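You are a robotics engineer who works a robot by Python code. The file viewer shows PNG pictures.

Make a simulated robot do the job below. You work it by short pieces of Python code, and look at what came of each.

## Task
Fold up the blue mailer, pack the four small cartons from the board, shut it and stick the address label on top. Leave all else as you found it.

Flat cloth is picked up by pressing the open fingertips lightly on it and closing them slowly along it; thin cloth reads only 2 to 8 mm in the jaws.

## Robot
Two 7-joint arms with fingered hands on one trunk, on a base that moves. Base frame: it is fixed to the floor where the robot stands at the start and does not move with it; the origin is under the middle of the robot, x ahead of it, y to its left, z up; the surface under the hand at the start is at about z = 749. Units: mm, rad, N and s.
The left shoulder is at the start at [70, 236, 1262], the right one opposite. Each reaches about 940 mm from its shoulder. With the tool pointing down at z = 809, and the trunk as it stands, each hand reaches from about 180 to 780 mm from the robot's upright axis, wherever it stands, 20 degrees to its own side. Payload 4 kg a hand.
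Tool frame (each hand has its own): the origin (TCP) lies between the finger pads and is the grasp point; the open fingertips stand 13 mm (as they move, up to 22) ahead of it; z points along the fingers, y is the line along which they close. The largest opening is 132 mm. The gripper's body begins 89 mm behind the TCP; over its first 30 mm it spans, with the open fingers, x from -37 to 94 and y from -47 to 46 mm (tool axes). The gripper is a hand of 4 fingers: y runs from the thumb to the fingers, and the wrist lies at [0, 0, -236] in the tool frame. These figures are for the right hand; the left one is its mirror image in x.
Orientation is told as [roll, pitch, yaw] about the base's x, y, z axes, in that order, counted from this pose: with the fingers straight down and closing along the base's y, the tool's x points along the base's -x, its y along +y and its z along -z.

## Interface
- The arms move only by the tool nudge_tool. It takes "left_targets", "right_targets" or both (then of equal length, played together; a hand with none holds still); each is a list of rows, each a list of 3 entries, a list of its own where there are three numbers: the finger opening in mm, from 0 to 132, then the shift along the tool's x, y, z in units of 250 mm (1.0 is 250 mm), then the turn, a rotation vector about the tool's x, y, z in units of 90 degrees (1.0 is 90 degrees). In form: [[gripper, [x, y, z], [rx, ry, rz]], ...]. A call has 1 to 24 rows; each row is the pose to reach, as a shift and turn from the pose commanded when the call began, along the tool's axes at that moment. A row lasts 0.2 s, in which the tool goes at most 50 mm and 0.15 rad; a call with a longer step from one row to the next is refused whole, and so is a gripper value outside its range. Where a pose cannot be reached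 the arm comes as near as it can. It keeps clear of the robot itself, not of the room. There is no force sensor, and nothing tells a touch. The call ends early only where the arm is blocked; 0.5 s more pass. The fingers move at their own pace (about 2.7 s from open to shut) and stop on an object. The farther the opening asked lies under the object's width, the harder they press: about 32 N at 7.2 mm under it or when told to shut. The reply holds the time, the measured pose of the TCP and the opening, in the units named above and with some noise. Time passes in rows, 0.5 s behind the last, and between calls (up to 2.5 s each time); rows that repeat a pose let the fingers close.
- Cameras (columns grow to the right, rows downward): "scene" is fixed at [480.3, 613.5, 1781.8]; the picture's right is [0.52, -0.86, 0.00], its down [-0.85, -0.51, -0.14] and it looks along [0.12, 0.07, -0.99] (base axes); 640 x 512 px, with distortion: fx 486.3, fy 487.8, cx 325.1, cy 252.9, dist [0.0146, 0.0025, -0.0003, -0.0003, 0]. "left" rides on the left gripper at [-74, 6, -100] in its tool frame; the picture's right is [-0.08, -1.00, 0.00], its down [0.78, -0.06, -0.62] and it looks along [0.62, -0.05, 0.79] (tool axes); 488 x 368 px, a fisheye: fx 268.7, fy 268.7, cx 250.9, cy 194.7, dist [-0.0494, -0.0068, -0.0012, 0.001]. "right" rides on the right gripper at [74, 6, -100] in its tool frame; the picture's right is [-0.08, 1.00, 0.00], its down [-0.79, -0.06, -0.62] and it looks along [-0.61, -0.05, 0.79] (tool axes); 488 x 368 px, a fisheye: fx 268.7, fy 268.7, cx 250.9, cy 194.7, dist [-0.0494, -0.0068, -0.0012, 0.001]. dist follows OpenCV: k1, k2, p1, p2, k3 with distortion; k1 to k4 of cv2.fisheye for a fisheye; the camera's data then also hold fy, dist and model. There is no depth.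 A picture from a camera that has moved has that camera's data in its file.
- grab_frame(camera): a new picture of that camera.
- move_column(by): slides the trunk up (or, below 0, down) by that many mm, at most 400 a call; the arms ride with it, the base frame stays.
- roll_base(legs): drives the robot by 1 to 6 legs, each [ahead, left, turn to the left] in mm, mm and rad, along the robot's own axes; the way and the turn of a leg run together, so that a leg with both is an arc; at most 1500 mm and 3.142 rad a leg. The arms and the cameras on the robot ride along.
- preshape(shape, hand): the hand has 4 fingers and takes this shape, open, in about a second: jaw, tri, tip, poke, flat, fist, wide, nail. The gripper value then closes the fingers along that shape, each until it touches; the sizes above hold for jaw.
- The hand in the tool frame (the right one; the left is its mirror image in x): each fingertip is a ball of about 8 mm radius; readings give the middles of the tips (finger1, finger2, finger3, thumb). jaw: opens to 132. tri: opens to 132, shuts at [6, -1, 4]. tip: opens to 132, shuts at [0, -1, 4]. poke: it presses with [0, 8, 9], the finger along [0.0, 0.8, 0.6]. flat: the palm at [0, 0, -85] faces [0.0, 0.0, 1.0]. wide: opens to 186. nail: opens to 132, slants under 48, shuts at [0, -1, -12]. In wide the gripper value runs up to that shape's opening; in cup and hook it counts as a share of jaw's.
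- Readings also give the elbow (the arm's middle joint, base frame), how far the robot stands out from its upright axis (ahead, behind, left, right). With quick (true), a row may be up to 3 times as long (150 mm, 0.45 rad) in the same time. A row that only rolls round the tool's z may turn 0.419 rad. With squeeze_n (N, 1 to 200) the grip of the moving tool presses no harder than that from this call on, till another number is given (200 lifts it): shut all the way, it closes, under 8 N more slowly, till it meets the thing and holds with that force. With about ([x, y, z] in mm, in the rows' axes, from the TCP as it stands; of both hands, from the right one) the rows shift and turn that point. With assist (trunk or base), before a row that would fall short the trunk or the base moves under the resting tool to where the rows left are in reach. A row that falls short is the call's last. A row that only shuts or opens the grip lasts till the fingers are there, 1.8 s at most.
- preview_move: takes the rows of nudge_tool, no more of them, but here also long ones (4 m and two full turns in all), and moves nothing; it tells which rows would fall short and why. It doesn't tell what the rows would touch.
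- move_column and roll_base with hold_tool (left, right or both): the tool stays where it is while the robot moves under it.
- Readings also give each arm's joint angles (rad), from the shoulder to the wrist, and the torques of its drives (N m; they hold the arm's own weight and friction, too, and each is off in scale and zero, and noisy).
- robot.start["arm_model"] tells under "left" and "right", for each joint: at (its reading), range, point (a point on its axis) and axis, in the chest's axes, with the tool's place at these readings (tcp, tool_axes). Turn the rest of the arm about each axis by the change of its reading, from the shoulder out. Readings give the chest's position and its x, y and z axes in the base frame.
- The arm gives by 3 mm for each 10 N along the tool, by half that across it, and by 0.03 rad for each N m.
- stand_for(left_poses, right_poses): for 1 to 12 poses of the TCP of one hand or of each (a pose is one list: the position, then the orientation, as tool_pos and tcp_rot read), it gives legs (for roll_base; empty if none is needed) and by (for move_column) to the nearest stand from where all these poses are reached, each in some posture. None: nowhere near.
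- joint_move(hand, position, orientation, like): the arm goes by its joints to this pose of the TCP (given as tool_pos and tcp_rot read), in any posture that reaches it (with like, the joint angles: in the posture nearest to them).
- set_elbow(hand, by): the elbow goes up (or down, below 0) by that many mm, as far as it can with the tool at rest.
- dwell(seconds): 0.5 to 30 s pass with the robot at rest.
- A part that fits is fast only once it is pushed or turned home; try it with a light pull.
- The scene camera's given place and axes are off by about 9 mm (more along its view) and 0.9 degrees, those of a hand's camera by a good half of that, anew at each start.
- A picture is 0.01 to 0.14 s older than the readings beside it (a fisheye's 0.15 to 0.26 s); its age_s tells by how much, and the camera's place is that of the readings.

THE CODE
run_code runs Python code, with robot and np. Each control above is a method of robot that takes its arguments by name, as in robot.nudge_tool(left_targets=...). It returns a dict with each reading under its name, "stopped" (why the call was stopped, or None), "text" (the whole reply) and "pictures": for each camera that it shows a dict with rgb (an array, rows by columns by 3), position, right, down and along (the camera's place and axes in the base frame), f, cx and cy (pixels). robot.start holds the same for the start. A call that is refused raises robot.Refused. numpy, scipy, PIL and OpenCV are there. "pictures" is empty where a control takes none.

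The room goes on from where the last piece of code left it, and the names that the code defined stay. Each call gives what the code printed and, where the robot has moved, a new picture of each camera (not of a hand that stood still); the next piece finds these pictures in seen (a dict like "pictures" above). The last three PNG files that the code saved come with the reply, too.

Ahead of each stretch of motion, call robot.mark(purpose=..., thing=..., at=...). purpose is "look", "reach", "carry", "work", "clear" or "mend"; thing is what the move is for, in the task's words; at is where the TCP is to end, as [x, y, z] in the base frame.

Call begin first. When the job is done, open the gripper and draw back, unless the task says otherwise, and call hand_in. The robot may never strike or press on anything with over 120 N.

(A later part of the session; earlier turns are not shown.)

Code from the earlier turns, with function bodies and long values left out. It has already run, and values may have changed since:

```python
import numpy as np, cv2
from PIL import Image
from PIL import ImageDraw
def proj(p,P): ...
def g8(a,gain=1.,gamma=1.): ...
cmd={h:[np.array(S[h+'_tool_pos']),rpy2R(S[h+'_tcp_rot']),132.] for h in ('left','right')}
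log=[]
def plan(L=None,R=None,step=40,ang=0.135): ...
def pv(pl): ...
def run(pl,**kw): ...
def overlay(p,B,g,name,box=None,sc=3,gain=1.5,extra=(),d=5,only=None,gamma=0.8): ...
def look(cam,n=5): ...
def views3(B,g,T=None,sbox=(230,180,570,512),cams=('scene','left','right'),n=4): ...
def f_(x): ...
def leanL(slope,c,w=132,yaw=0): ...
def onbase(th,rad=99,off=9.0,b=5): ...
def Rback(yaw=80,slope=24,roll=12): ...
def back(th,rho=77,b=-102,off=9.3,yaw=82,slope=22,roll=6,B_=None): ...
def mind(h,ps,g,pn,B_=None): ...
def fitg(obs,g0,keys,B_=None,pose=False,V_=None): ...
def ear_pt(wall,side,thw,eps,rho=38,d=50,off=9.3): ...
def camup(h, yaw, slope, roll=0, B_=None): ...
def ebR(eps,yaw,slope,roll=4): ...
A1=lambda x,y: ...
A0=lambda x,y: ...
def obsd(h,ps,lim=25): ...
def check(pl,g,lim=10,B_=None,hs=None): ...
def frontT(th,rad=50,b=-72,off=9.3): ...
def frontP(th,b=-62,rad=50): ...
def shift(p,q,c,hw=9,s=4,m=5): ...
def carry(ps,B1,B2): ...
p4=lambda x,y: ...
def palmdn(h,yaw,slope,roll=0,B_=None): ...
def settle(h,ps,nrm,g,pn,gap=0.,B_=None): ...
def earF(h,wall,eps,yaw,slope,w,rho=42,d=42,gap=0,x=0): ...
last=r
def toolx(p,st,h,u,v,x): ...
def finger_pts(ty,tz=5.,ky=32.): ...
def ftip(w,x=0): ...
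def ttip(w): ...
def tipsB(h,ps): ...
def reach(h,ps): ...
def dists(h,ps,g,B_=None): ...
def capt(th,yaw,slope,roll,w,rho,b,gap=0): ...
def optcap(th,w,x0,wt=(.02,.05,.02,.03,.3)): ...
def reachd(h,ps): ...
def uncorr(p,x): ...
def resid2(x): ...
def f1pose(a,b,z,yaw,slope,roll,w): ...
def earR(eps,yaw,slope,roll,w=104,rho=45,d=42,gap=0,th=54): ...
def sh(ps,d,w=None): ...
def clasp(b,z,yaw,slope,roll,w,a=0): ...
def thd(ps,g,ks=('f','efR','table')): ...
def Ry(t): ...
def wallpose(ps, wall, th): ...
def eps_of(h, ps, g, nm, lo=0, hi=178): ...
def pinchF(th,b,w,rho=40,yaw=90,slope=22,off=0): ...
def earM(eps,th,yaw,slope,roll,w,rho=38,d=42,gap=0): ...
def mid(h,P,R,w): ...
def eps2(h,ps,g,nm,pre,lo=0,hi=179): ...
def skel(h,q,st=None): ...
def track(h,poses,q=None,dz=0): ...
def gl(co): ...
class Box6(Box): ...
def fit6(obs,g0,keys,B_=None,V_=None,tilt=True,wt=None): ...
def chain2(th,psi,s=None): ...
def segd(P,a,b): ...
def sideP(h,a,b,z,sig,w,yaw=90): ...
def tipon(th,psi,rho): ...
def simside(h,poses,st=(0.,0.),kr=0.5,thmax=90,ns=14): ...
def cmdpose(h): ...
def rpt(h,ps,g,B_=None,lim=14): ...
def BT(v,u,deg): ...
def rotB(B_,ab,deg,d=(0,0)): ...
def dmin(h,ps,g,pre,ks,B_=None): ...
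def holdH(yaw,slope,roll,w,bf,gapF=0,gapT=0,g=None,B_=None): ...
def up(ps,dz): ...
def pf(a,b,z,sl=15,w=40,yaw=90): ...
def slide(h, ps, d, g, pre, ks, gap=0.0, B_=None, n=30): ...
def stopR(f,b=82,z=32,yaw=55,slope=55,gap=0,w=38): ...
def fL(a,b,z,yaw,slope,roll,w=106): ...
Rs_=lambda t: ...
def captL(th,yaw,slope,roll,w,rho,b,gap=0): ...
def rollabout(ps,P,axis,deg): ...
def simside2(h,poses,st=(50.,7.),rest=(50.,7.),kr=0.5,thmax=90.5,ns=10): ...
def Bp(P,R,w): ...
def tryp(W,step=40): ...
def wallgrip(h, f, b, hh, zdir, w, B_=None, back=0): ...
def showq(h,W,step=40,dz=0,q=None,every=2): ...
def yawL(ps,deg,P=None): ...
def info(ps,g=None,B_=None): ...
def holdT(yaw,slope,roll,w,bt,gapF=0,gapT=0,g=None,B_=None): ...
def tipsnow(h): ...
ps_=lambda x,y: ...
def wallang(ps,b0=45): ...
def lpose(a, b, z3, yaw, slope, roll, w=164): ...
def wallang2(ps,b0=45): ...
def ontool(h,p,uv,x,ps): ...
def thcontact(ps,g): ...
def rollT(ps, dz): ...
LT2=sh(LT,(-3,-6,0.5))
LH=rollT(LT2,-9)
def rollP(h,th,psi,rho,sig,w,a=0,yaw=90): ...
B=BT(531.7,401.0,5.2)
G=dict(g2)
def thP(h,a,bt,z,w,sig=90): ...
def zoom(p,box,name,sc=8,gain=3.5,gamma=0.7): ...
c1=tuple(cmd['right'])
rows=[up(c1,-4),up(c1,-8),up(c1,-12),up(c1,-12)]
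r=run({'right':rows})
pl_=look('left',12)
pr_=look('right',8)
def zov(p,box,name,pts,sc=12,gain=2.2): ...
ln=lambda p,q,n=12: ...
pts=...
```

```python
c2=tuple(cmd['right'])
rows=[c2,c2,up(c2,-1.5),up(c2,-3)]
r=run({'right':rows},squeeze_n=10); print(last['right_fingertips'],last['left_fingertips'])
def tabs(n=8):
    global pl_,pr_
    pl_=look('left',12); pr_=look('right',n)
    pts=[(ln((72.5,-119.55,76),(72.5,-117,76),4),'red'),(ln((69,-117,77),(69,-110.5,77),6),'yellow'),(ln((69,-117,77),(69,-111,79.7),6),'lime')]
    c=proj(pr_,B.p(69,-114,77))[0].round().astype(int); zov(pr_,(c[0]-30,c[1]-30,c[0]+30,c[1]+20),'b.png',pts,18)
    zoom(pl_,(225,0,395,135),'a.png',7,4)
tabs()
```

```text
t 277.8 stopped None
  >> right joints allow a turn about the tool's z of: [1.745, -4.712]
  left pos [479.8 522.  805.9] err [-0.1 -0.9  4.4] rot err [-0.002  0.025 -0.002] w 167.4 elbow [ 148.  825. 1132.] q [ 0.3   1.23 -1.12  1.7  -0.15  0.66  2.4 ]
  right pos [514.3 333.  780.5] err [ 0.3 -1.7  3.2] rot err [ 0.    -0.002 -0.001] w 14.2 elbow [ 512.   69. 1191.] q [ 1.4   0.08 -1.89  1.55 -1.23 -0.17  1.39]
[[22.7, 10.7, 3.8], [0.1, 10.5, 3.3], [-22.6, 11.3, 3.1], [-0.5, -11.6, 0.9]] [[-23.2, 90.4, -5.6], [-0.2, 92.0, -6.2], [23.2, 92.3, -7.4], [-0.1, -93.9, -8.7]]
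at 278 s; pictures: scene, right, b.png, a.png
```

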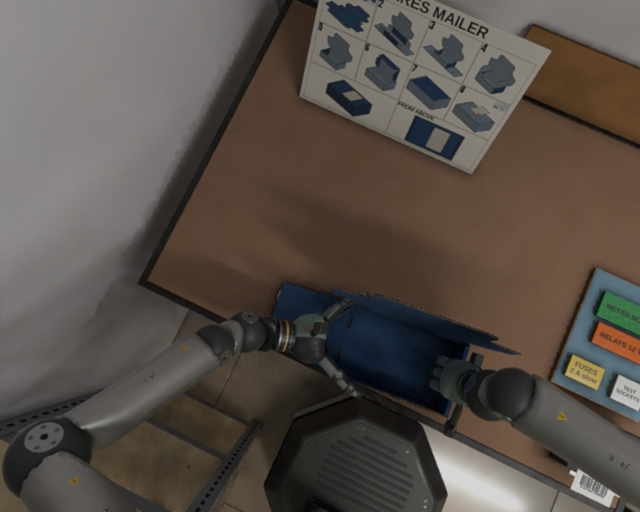

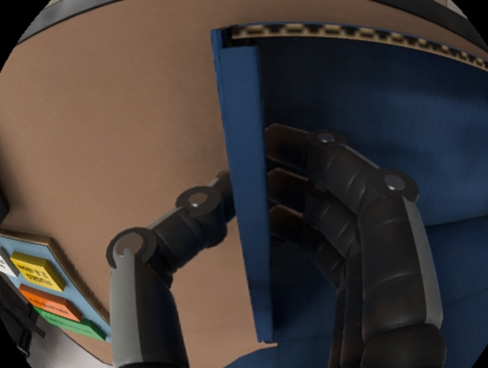

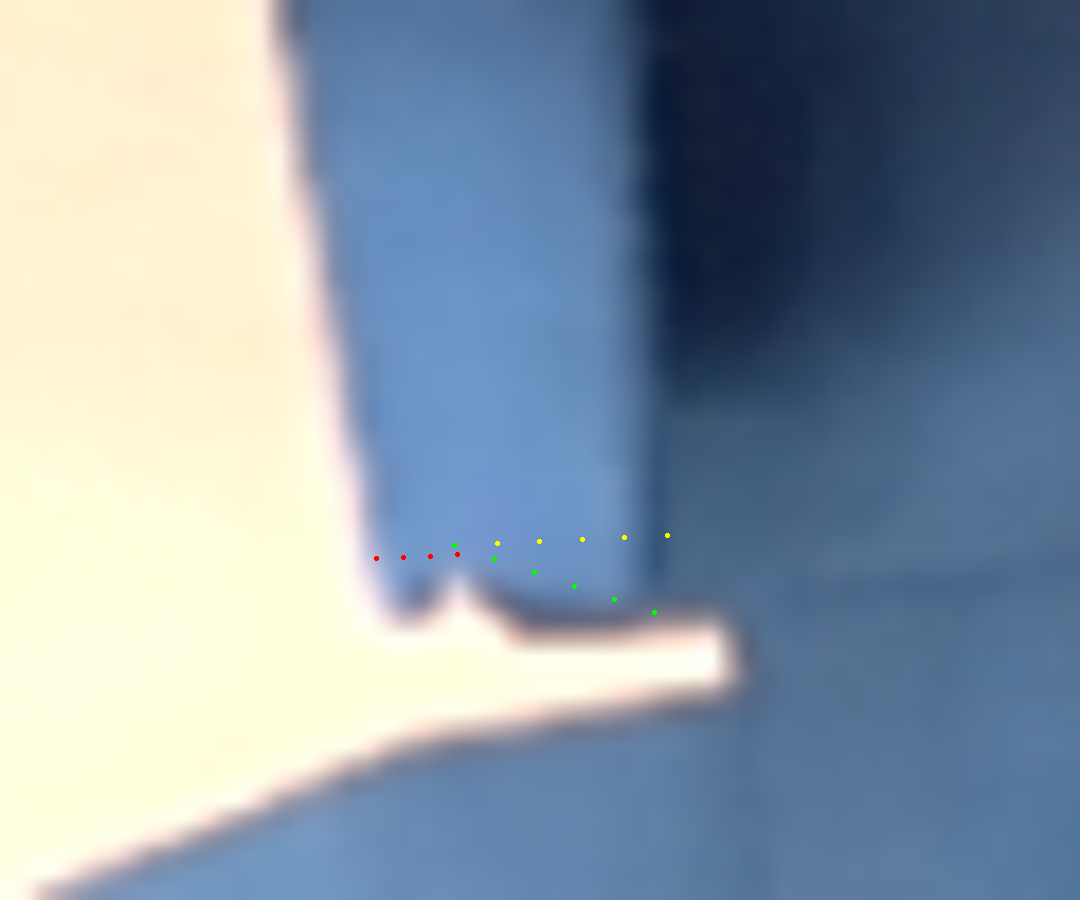

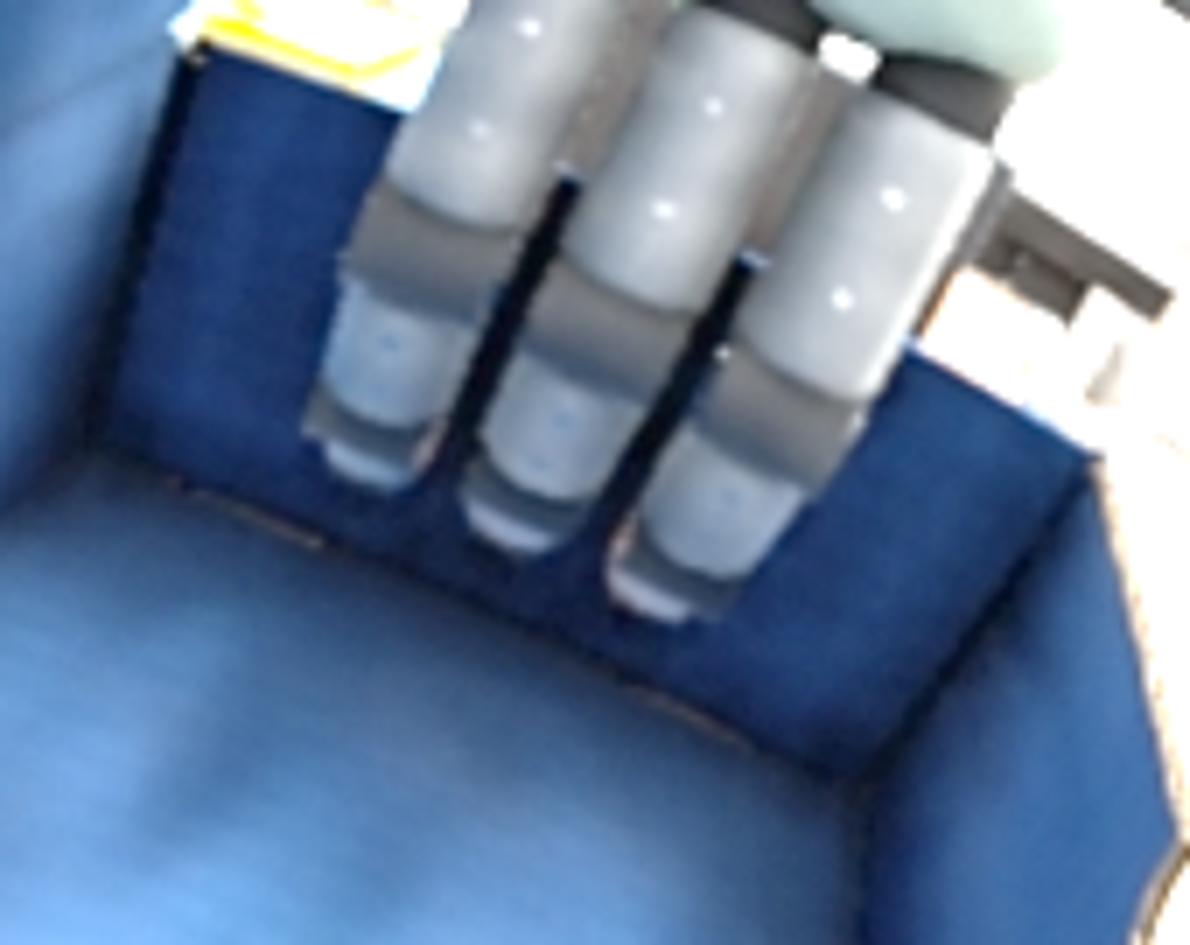

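```python
robot.mark(purpose='work',thing='back wall of the mailer',at=LH[0].round().tolist())
r=run({'left':[(LH[0],LH[1],163.5)]*4},squeeze_n=200); print(last['right_fingertips'],last['left_fingertips'])
print(tipsnow('left').round(1))
tabs()
```

```text
t 279.3 stopped None
  >> left joints allow a turn about the tool's z of: [5.585, -0.698]
  left pos [479.9 524.3 805.9] err [-0.   1.4  4.4] rot err [-0.001  0.026  0.006] w 163.2 elbow [ 146.  826. 1134.] q [ 0.3   1.24 -1.12  1.7  -0.15  0.66  2.4 ]
  right pos [514.8 334.1 780.6] err [ 0.8 -0.6  3.3] rot err [-0.002 -0.002 -0.004] w 13.4 elbow [ 512.   69. 1191.] q [ 1.4   0.08 -1.89  1.55 -1.23 -0.17  1.39]
[[22.7, 10.7, 3.8], [-0.1, 11.4, 4.4], [-22.6, 11.7, 4.2], [-0.5, -11.6, 0.9]] [[-23.2, 87.4, -2.7], [0.4, 87.8, -5.0], [22.9, 89.8, -4.8], [-0.6, -90.1, -5.7]]
[[-23.1  87.8  -2.5]
 [ -0.2  88.   -3.8]
 [ 23.   90.2  -4. ]
 [  0.3 -89.4  -5.3]]
at 279 s; pictures: scene, left, b.png, a.png
```

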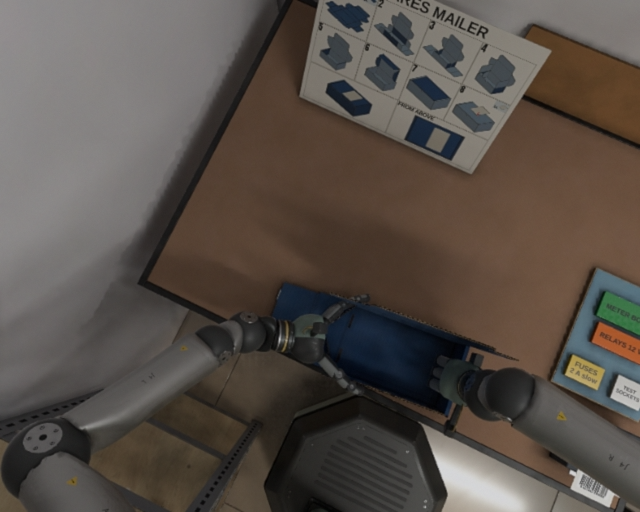

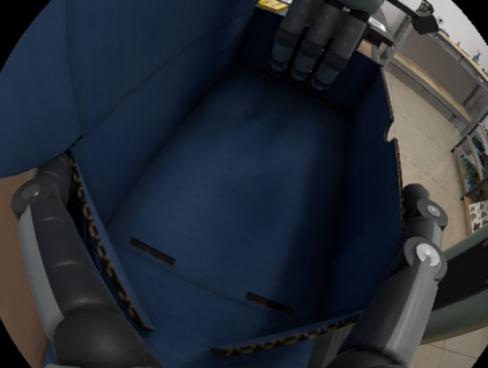

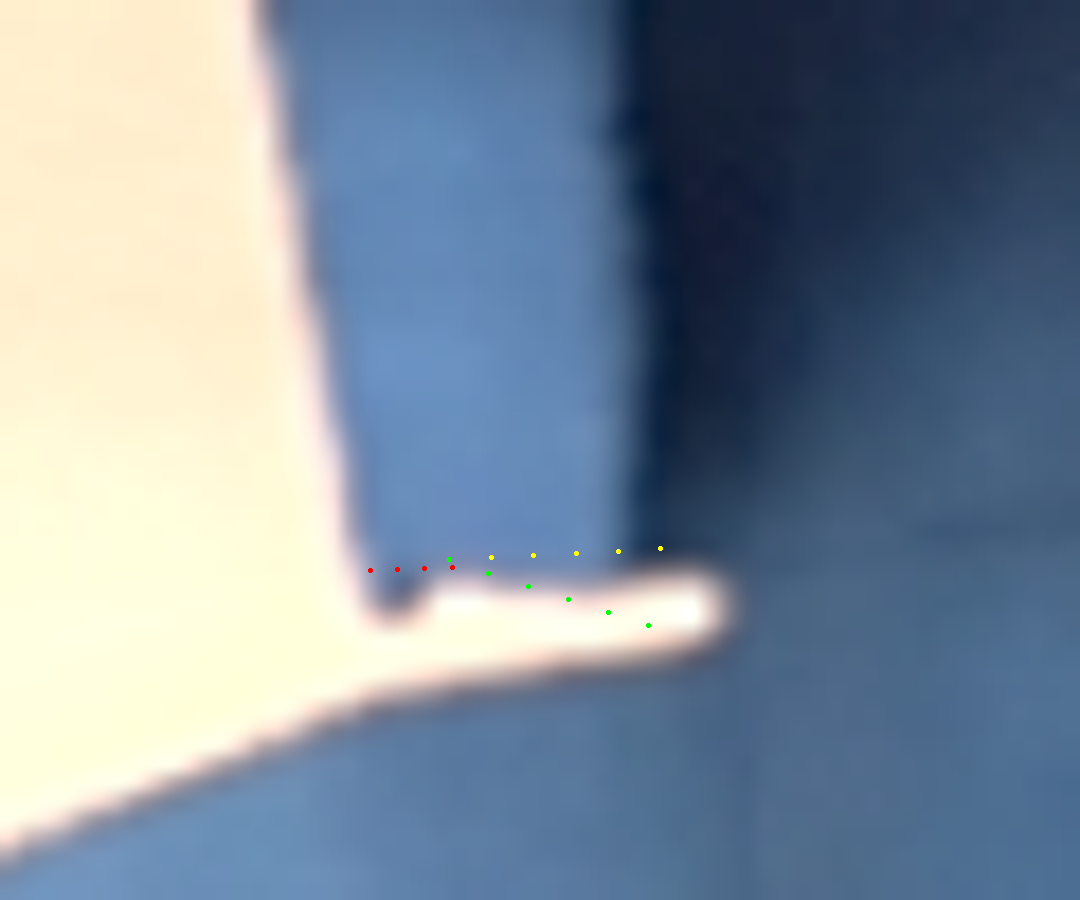

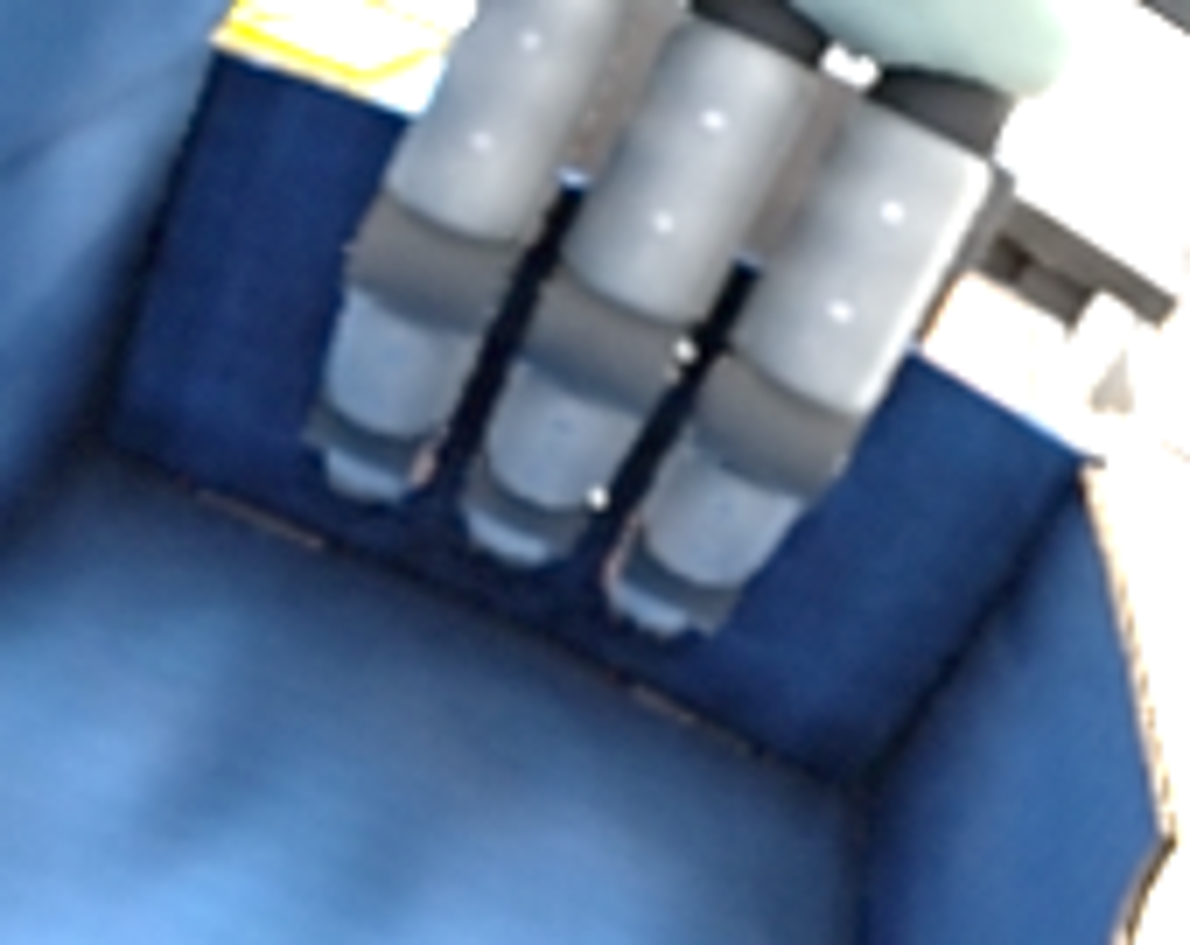

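```python
c3=tuple(cmd['right']); print(B.inv(c3[0]).round(1))
rows=[sh(c3,(0,0,3),24)]*3+[sh(c3,(0,0,25),24),sh(c3,(0,0,48),24),sh(c3,(0,-3,66),24),sh(c3,(0,-18.5,68),24)]
print(tipsB('right',rows[-1]))
robot.mark(purpose='work',thing='top of the right side wall',at=rows[-1][0].round().tolist())
r=run({'right':rows},squeeze_n=200); print(last['right_fingertips'])
tabs(); overlay(pr_,B,dict(G,b=90,oR=90,sR=90,iR=90,efR=90,ebR=90),'c.png',sc=2.6,gain=2)
```

```text
[   0.  -114.5   28. ]
{'f1tip': [-23.0, -113.0, 91.0], 'f2tip': [0.0, -113.0, 91.0], 'f3tip': [23.0, -113.0, 91.0], 'thtip': [0.0, -155.0, 92.0]}
t 281.9 stopped None
  >> right joints allow a turn about the tool's z of: [1.571, -4.712]
  left pos [480.1 522.1 805.9] err [ 0.2 -0.8  4.4] rot err [-0.004  0.027 -0.003] w 164.1 elbow [ 151.  826. 1132.] q [ 0.3   1.23 -1.12  1.7  -0.16  0.67  2.4 ]
  right pos [516.7 316.8 844.7] err [-0.6  0.3 -0.6] rot err [ 0.001  0.001 -0.003] w 24.6 elbow [ 520.   50. 1259.] q [ 1.59  0.14 -1.94  1.73 -1.21 -0.04  1.5 ]
[[22.6, 20.2, 4.5], [-0.2, 19.5, 5.7], [-23.6, 20.2, 4.4], [0.2, -22.4, 3.3]]
at 282 s; pictures: scene, right, b.png, a.png, c.png
```

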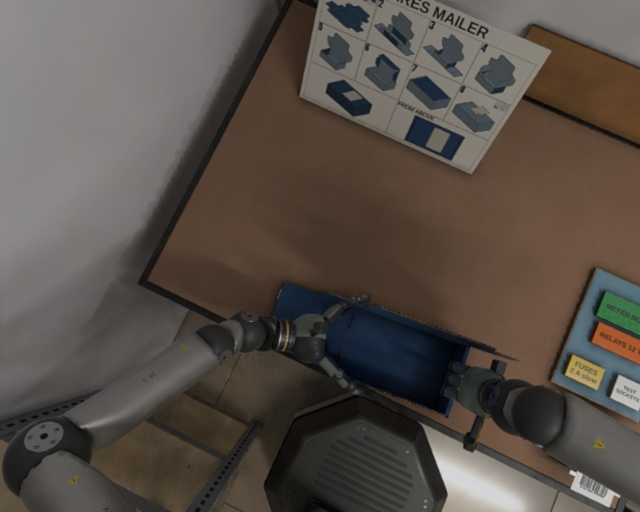

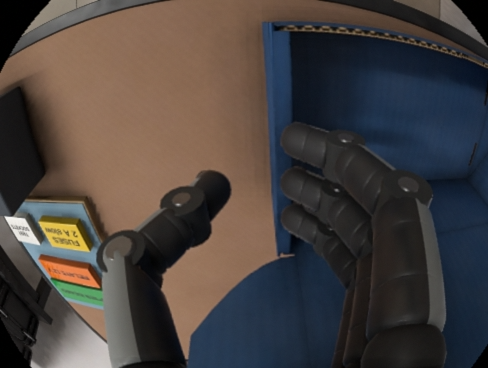

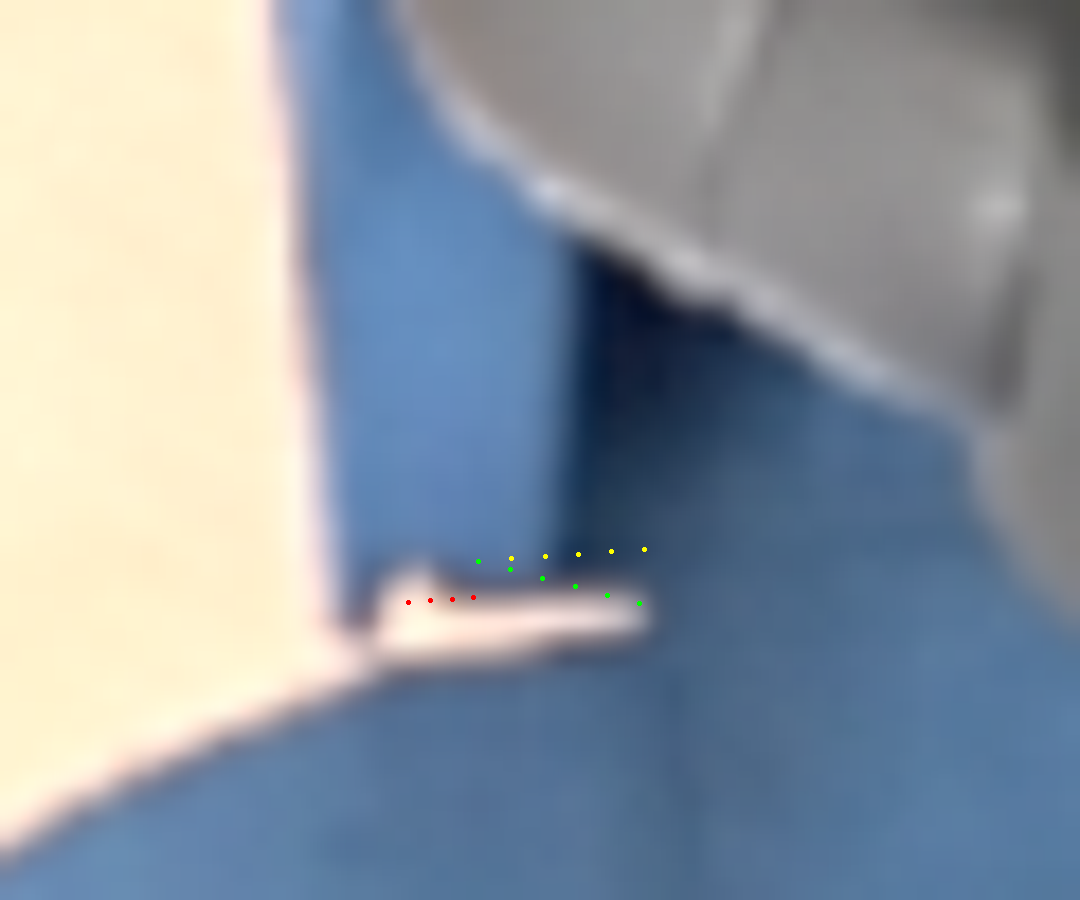

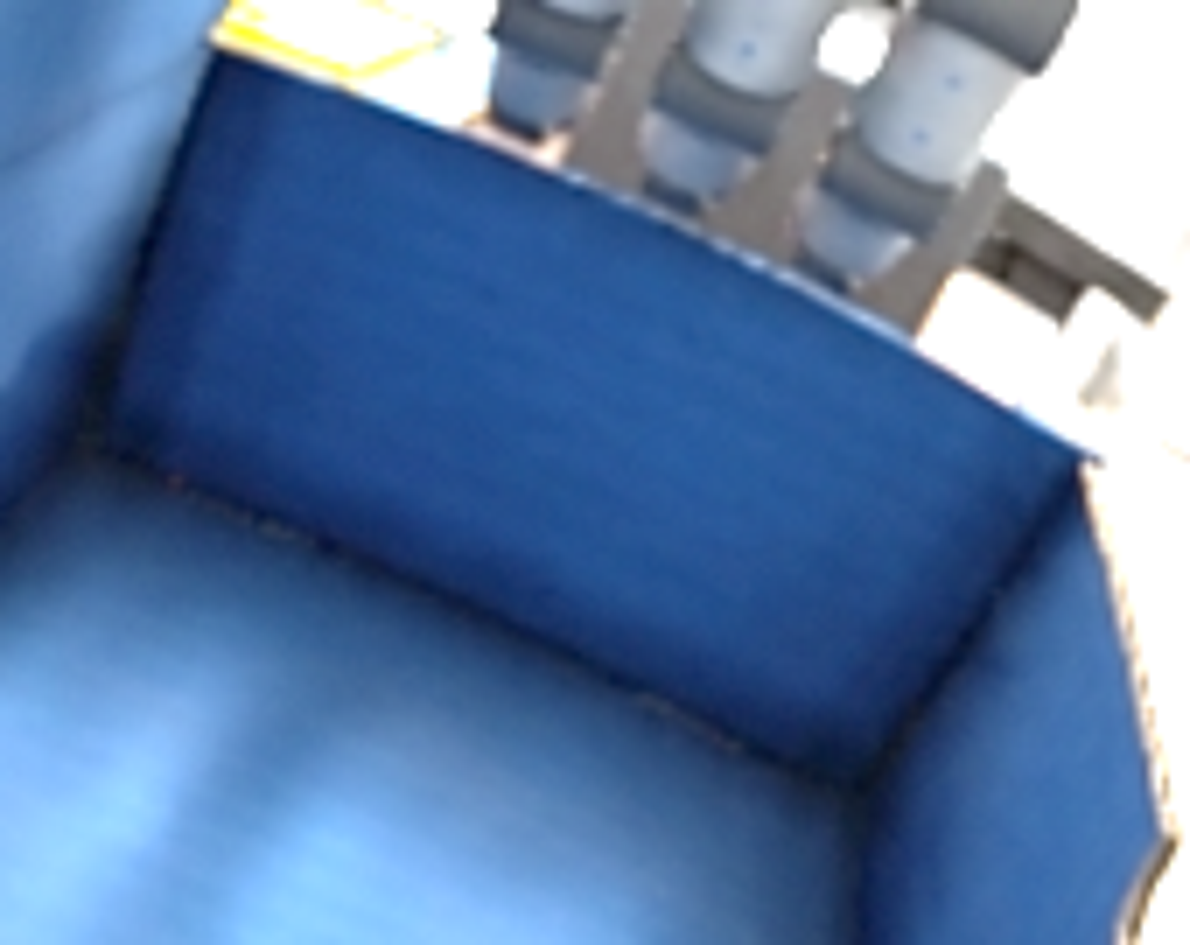

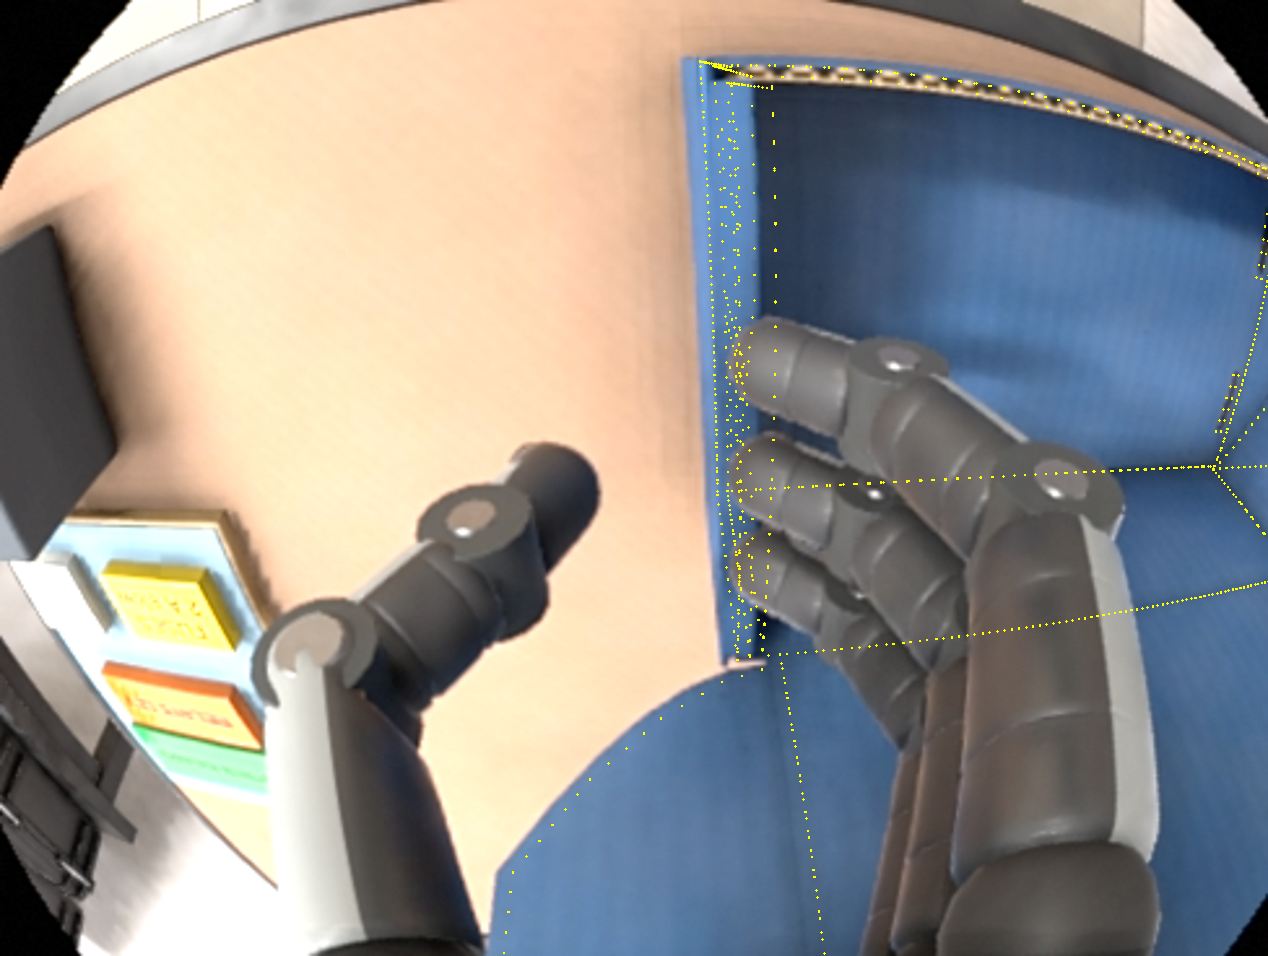

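```python
c4=tuple(cmd['right'])
rows=[sh(c4,(0,-3,-4)),sh(c4,(0,-3,-10)),sh(c4,(0,-3,-15)),sh(c4,(0,-3,-15))]
r=run({'right':rows}); print(last['right_fingertips'],[k for k in r if k not in log[-2]])
tabs()
```

```text
t 283.2 stopped None
  >> right joints allow a turn about the tool's z of: [1.571, -4.712]
  left pos [479.8 521.8 805.9] err [-0.1 -1.1  4.4] rot err [-0.003  0.024 -0.003] w 164.0 elbow [ 149.  824. 1133.] q [ 0.31  1.23 -1.13  1.69 -0.16  0.67  2.4 ]
  right pos [517.7 316.3 839. ] err [-0.1  2.7  8.7] rot err [0.018 0.001 0.002] w 25.1 elbow [ 521.   45. 1255.] q [ 1.58  0.15 -1.94  1.72 -1.19 -0.05  1.48]
[[23.4, 17.7, 3.2], [-0.5, 17.7, 3.6], [-23.9, 17.4, 4.3], [0.2, -22.4, 3.3]] []
at 284 s; pictures: scene, right, b.png, a.png
```

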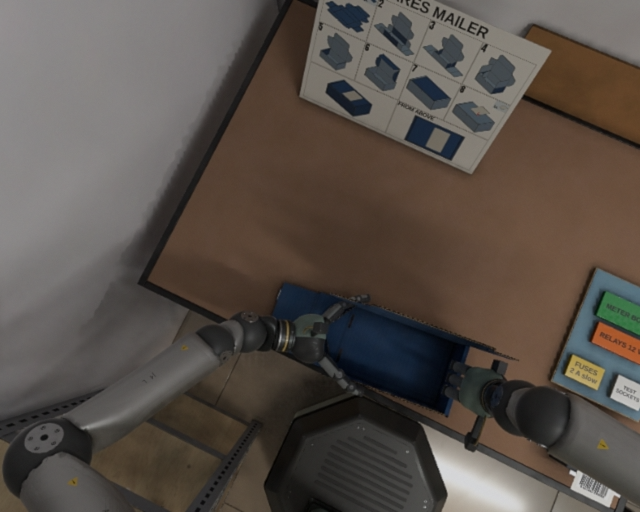

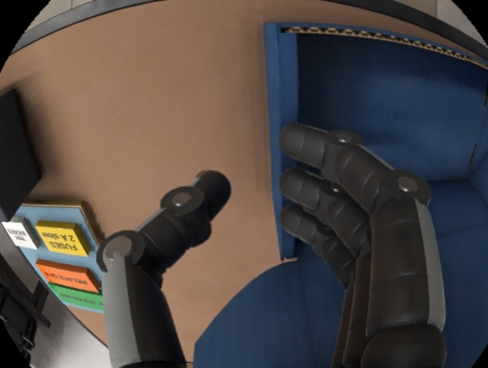

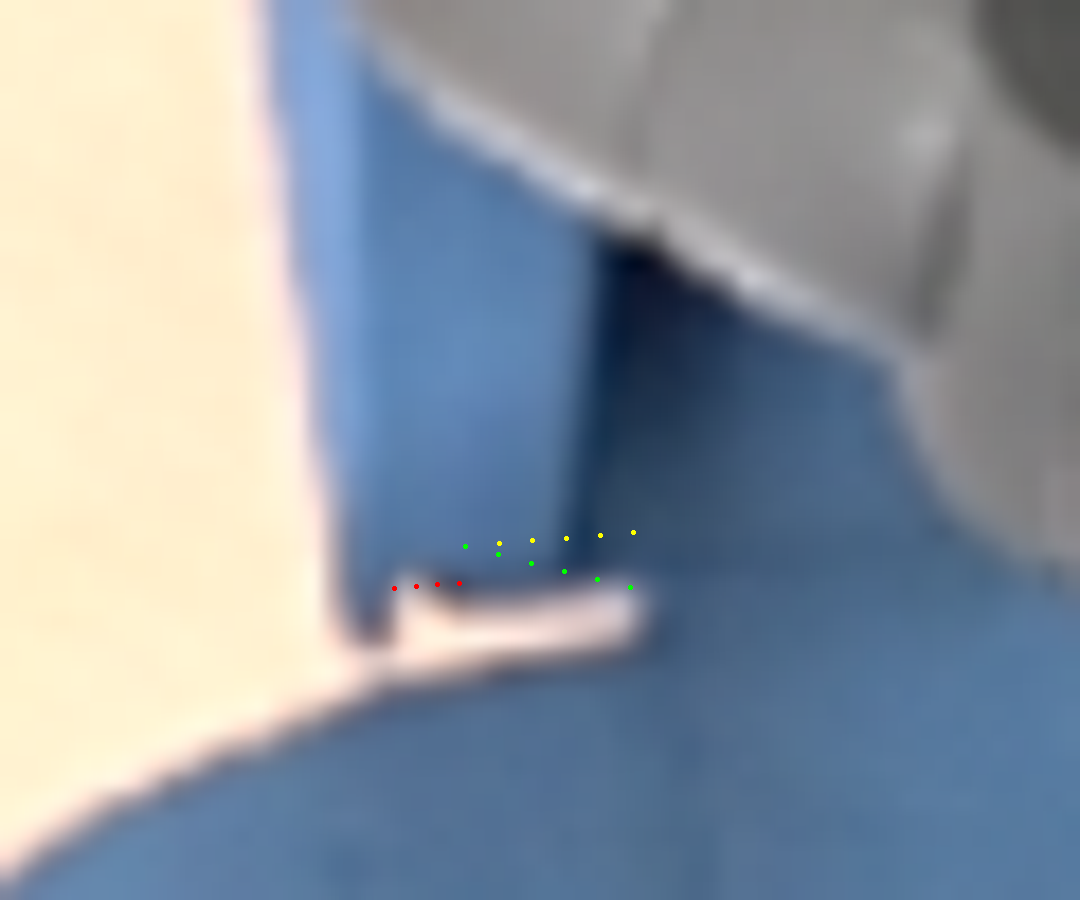

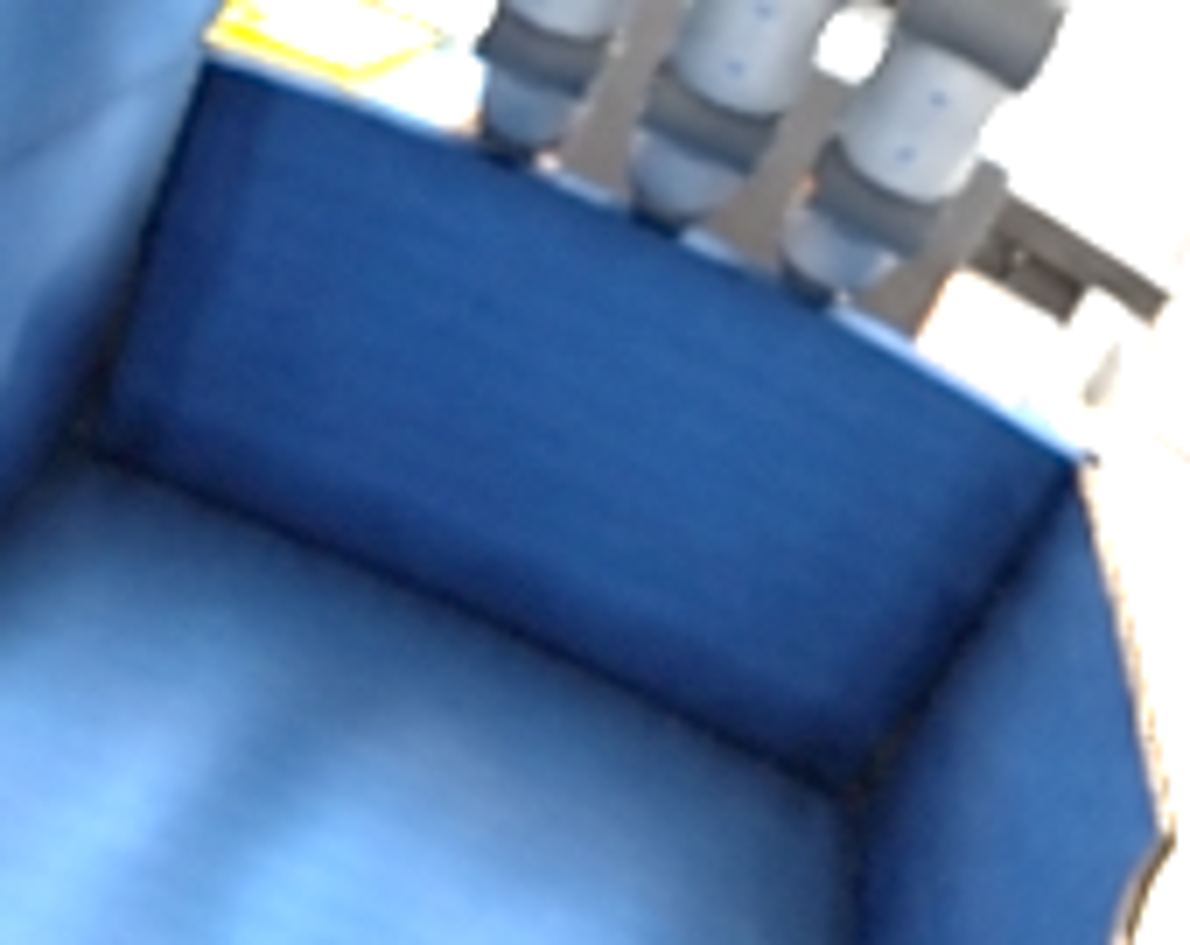

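```python
Rv=palmdn('right',90,90)
RW=lambda b,z,w:(B.p(0,b,z),Rv,w)
rows=[RW(-133,98,24),RW(-117,97,24),RW(-115.5,76,24),RW(-115.5,56,24),RW(-115.5,56,0)]
robot.mark(purpose='reach',thing='right side wall of the mailer',at=rows[-1][0].round().tolist())
run({'right':rows}); 
run({'right':[RW(-115.5,53,0),RW(-115.5,50,0)]}); print(last['right_fingertips'])
G=dict(G,b=90.3,f=90.3,oR=89,sR=92,iR=88,efR=89,ebR=89)
V=views3(B,G,sbox=(230,150,570,482))
```

```text
t 287.4 stopped None
  >> right joints allow a turn about the tool's z of: [1.571, -4.712]
  left pos [480.6 521.9 805.7] err [ 0.7 -1.   4.2] rot err [-0.003  0.025 -0.   ] w 165.1 elbow [ 146.  826. 1134.] q [ 0.3   1.23 -1.12  1.7  -0.16  0.66  2.4 ]
  right pos [514.  332.9 804.4] err [-0.1 -0.9 -0.9] rot err [ 0.003  0.001 -0.   ] w 7.2 elbow [ 515.   74. 1229.] q [ 1.51  0.07 -1.96  1.62 -1.17 -0.08  1.46]
t 288.1 stopped None
  >> right joints allow a turn about the tool's z of: [1.571, -4.712]
  left pos [480.1 521.8 806.1] err [ 0.2 -1.1  4.6] rot err [-0.003  0.025 -0.001] w 164.3 elbow [ 148.  827. 1133.] q [ 0.3   1.23 -1.12  1.7  -0.16  0.67  2.4 ]
  right pos [513.7 334.8 803.7] err [-0.4  1.   4.4] rot err [ 0.003  0.001 -0.   ] w 7.3 elbow [ 516.   70. 1229.] q [ 1.5   0.07 -1.97  1.61 -1.17 -0.09  1.46]
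[[23.2, 8.8, 5.6], [0.1, 9.2, 5.6], [-23.2, 9.2, 5.2], [-0.5, -12.3, 1.5]]
at 288 s; pictures: scene, right, a.png, b.png, c.png
```

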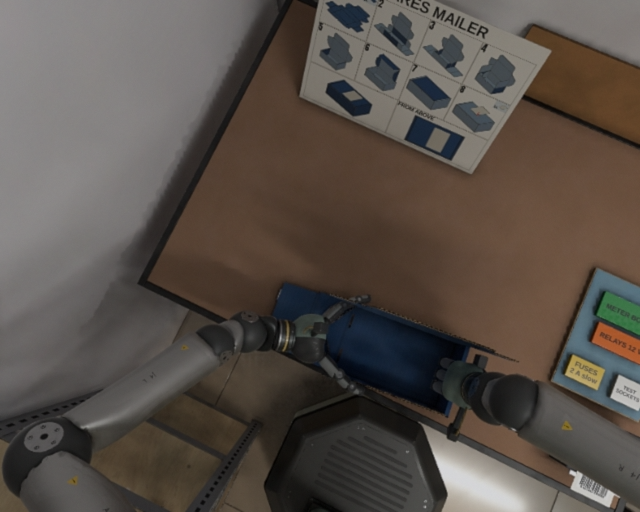

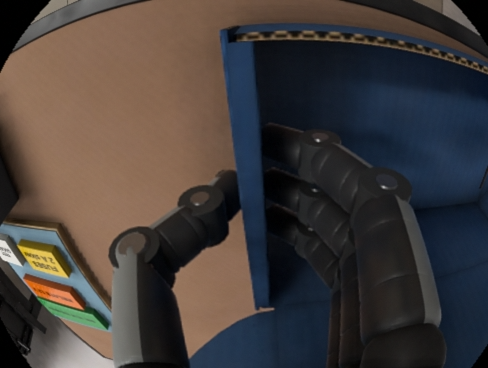

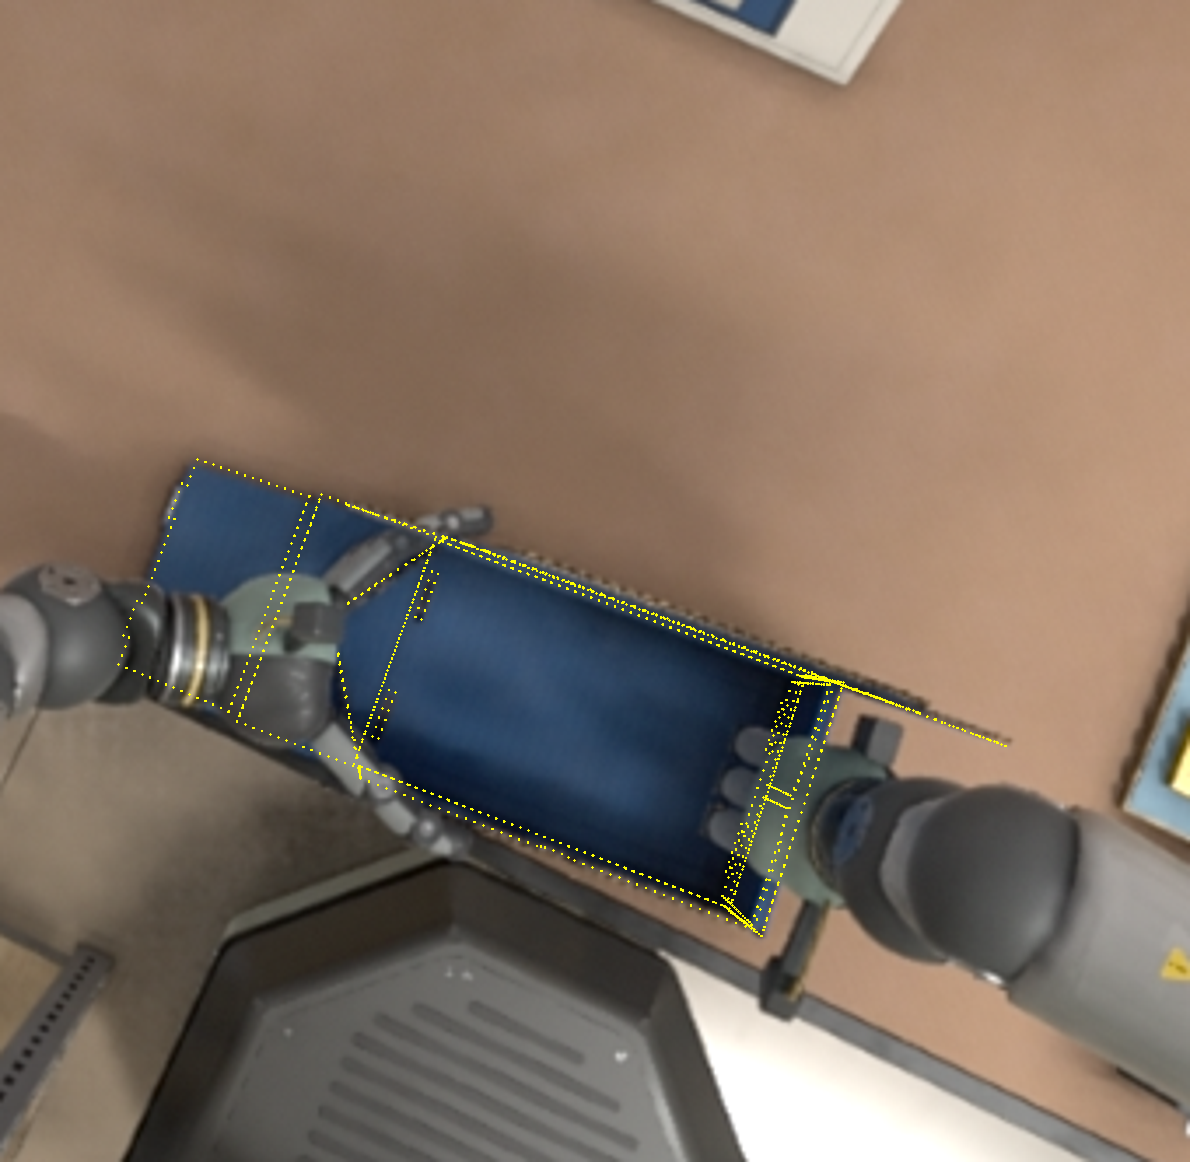

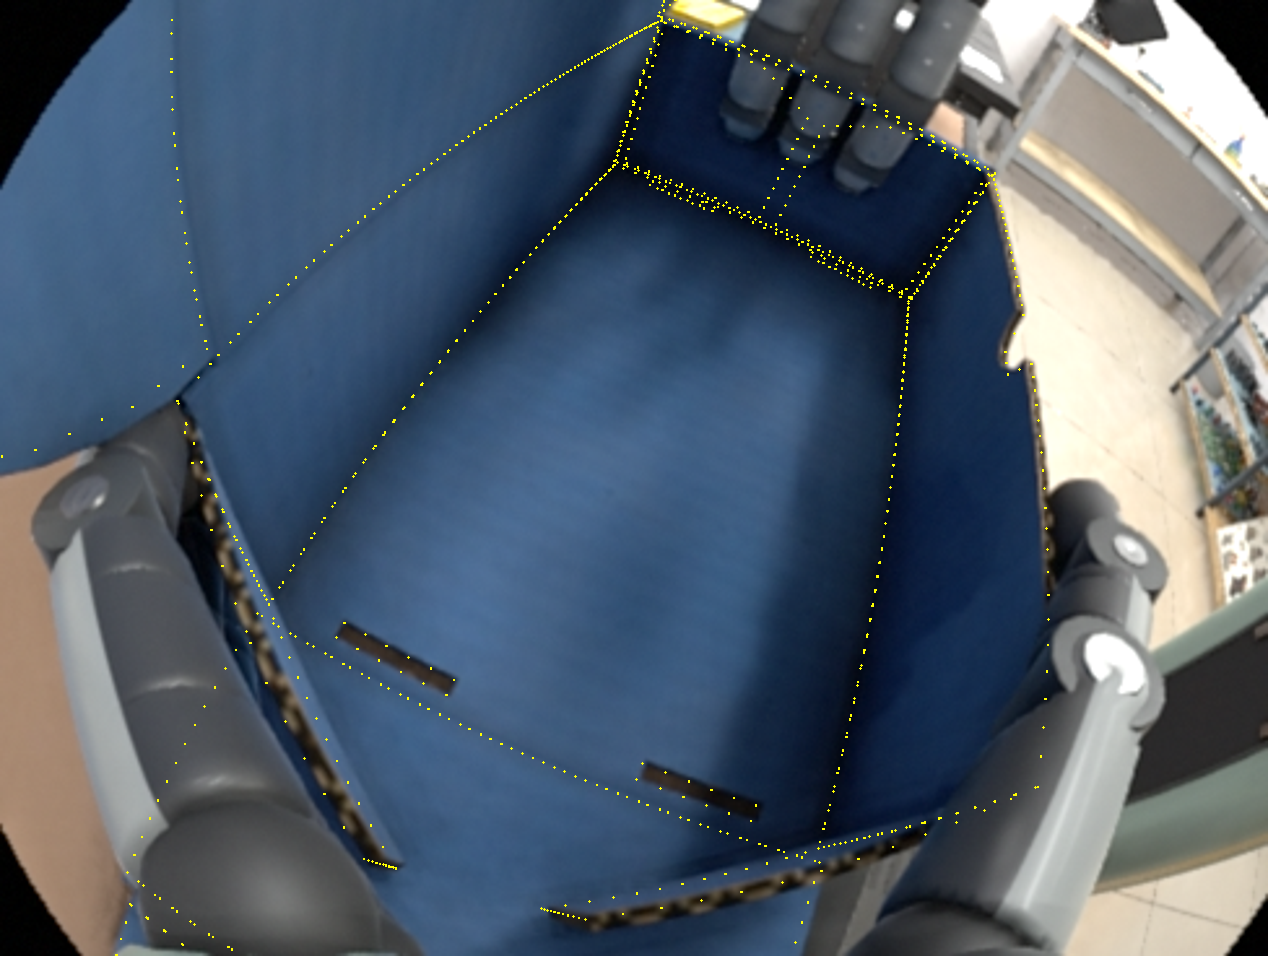

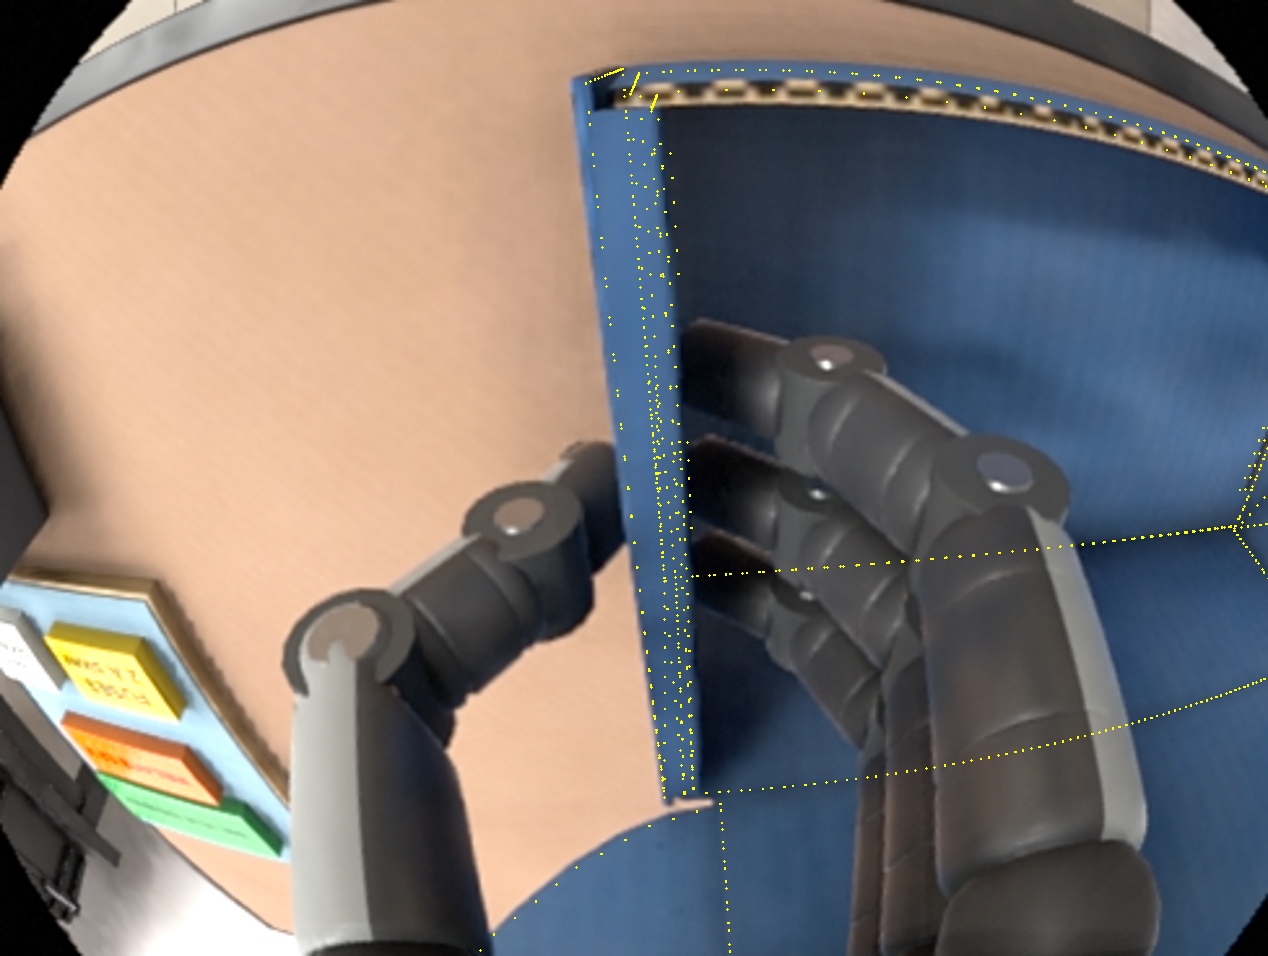

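```python
G=dict(G,b=90.8,f=90.8,l=1.5,efL=58,ebL=54)
Q1=sh(rollT(LT2,13),(5,6,1),171)
Q2=mid('left',(3,140,64),camup('left',85,19,-17),171)
Q3=mid('left',(0,186,56),camup('left',90,19,-10),150)
Q4=mid('left',(0,186,42),camup('left',90,19,0),60)
pl=plan(L=[Q1,Q2,Q3,Q4],step=[9,22,18,6]); n=len(pl['left']); print(n)
k0=4
for rate in (4.5,9.5):
    print('rate',rate)
    for i,(p,R,w) in enumerate(pl['left']):
        ww=171 if i<k0 else max(60,171-rate*(i-k0+1)); print(' ',i,B.inv(p).round(),ww,rpt('left',(p,R,ww),G,lim=7))
pl['left']=[(p,R,171. if i<k0 else 60.) for i,(p,R,w) in enumerate(pl['left'])]
pv(pl); print([S[3].round() for q,e,S in track('left',pl['left'])][::3])
```

```text
11
rate 4.5
  0 [ 4. 80. 58.] 171 f1/wL:3 f3tip/b:3 f3tip/ebL:3 th/f:4 th/efL:6
  1 [ 8. 83. 64.] 171 f1/wL:2 f3tip/b:6 f3tip/ebL:6
  2 [ 7. 99. 63.] 171 
  3 [  6. 116.  62.] 171 
  4 [  5. 132.  61.] 166.5 
  5 [  3. 150.  59.] 162.0 
  6 [  2. 167.  57.] 157.5 
  7 [  1. 185.  55.] 153.0 
  8 [  1. 187.  51.] 148.5 
  9 [  1. 188.  47.] 144.0 
  10 [  1. 190.  43.] 139.5 
rate 9.5
  0 [ 4. 80. 58.] 171 f1/wL:3 f3tip/b:3 f3tip/ebL:3 th/f:4 th/efL:6
  1 [ 8. 83. 64.] 171 f1/wL:2 f3tip/b:6 f3tip/ebL:6
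  2 [ 7. 99. 63.] 171 
  3 [  6. 116.  62.] 171 
  4 [  5. 132.  61.] 161.5 
  5 [  3. 150.  59.] 152.0 
  6 [  2. 167.  57.] 142.5 
  7 [  1. 185.  55.] 133.0 
  8 [  1. 187.  51.] 123.5 
  9 [  1. 188.  47.] 114.0 
  10 [  1. 190.  43.] 104.5 
11 rows; every row is in reach
left fingertips at the last pose, as now bent (base frame): [[546.0, 645.0, 815.0], [546.0, 654.0, 794.0], [547.0, 662.0, 772.0], [372.0, 624.0, 795.0]]
[array([ 223.,  805., 1132.]), array([ 235.,  806., 1139.]), array([ 259.,  802., 1144.]), array([ 274.,  797., 1144.])]
at 288 s; pictures: scene
```

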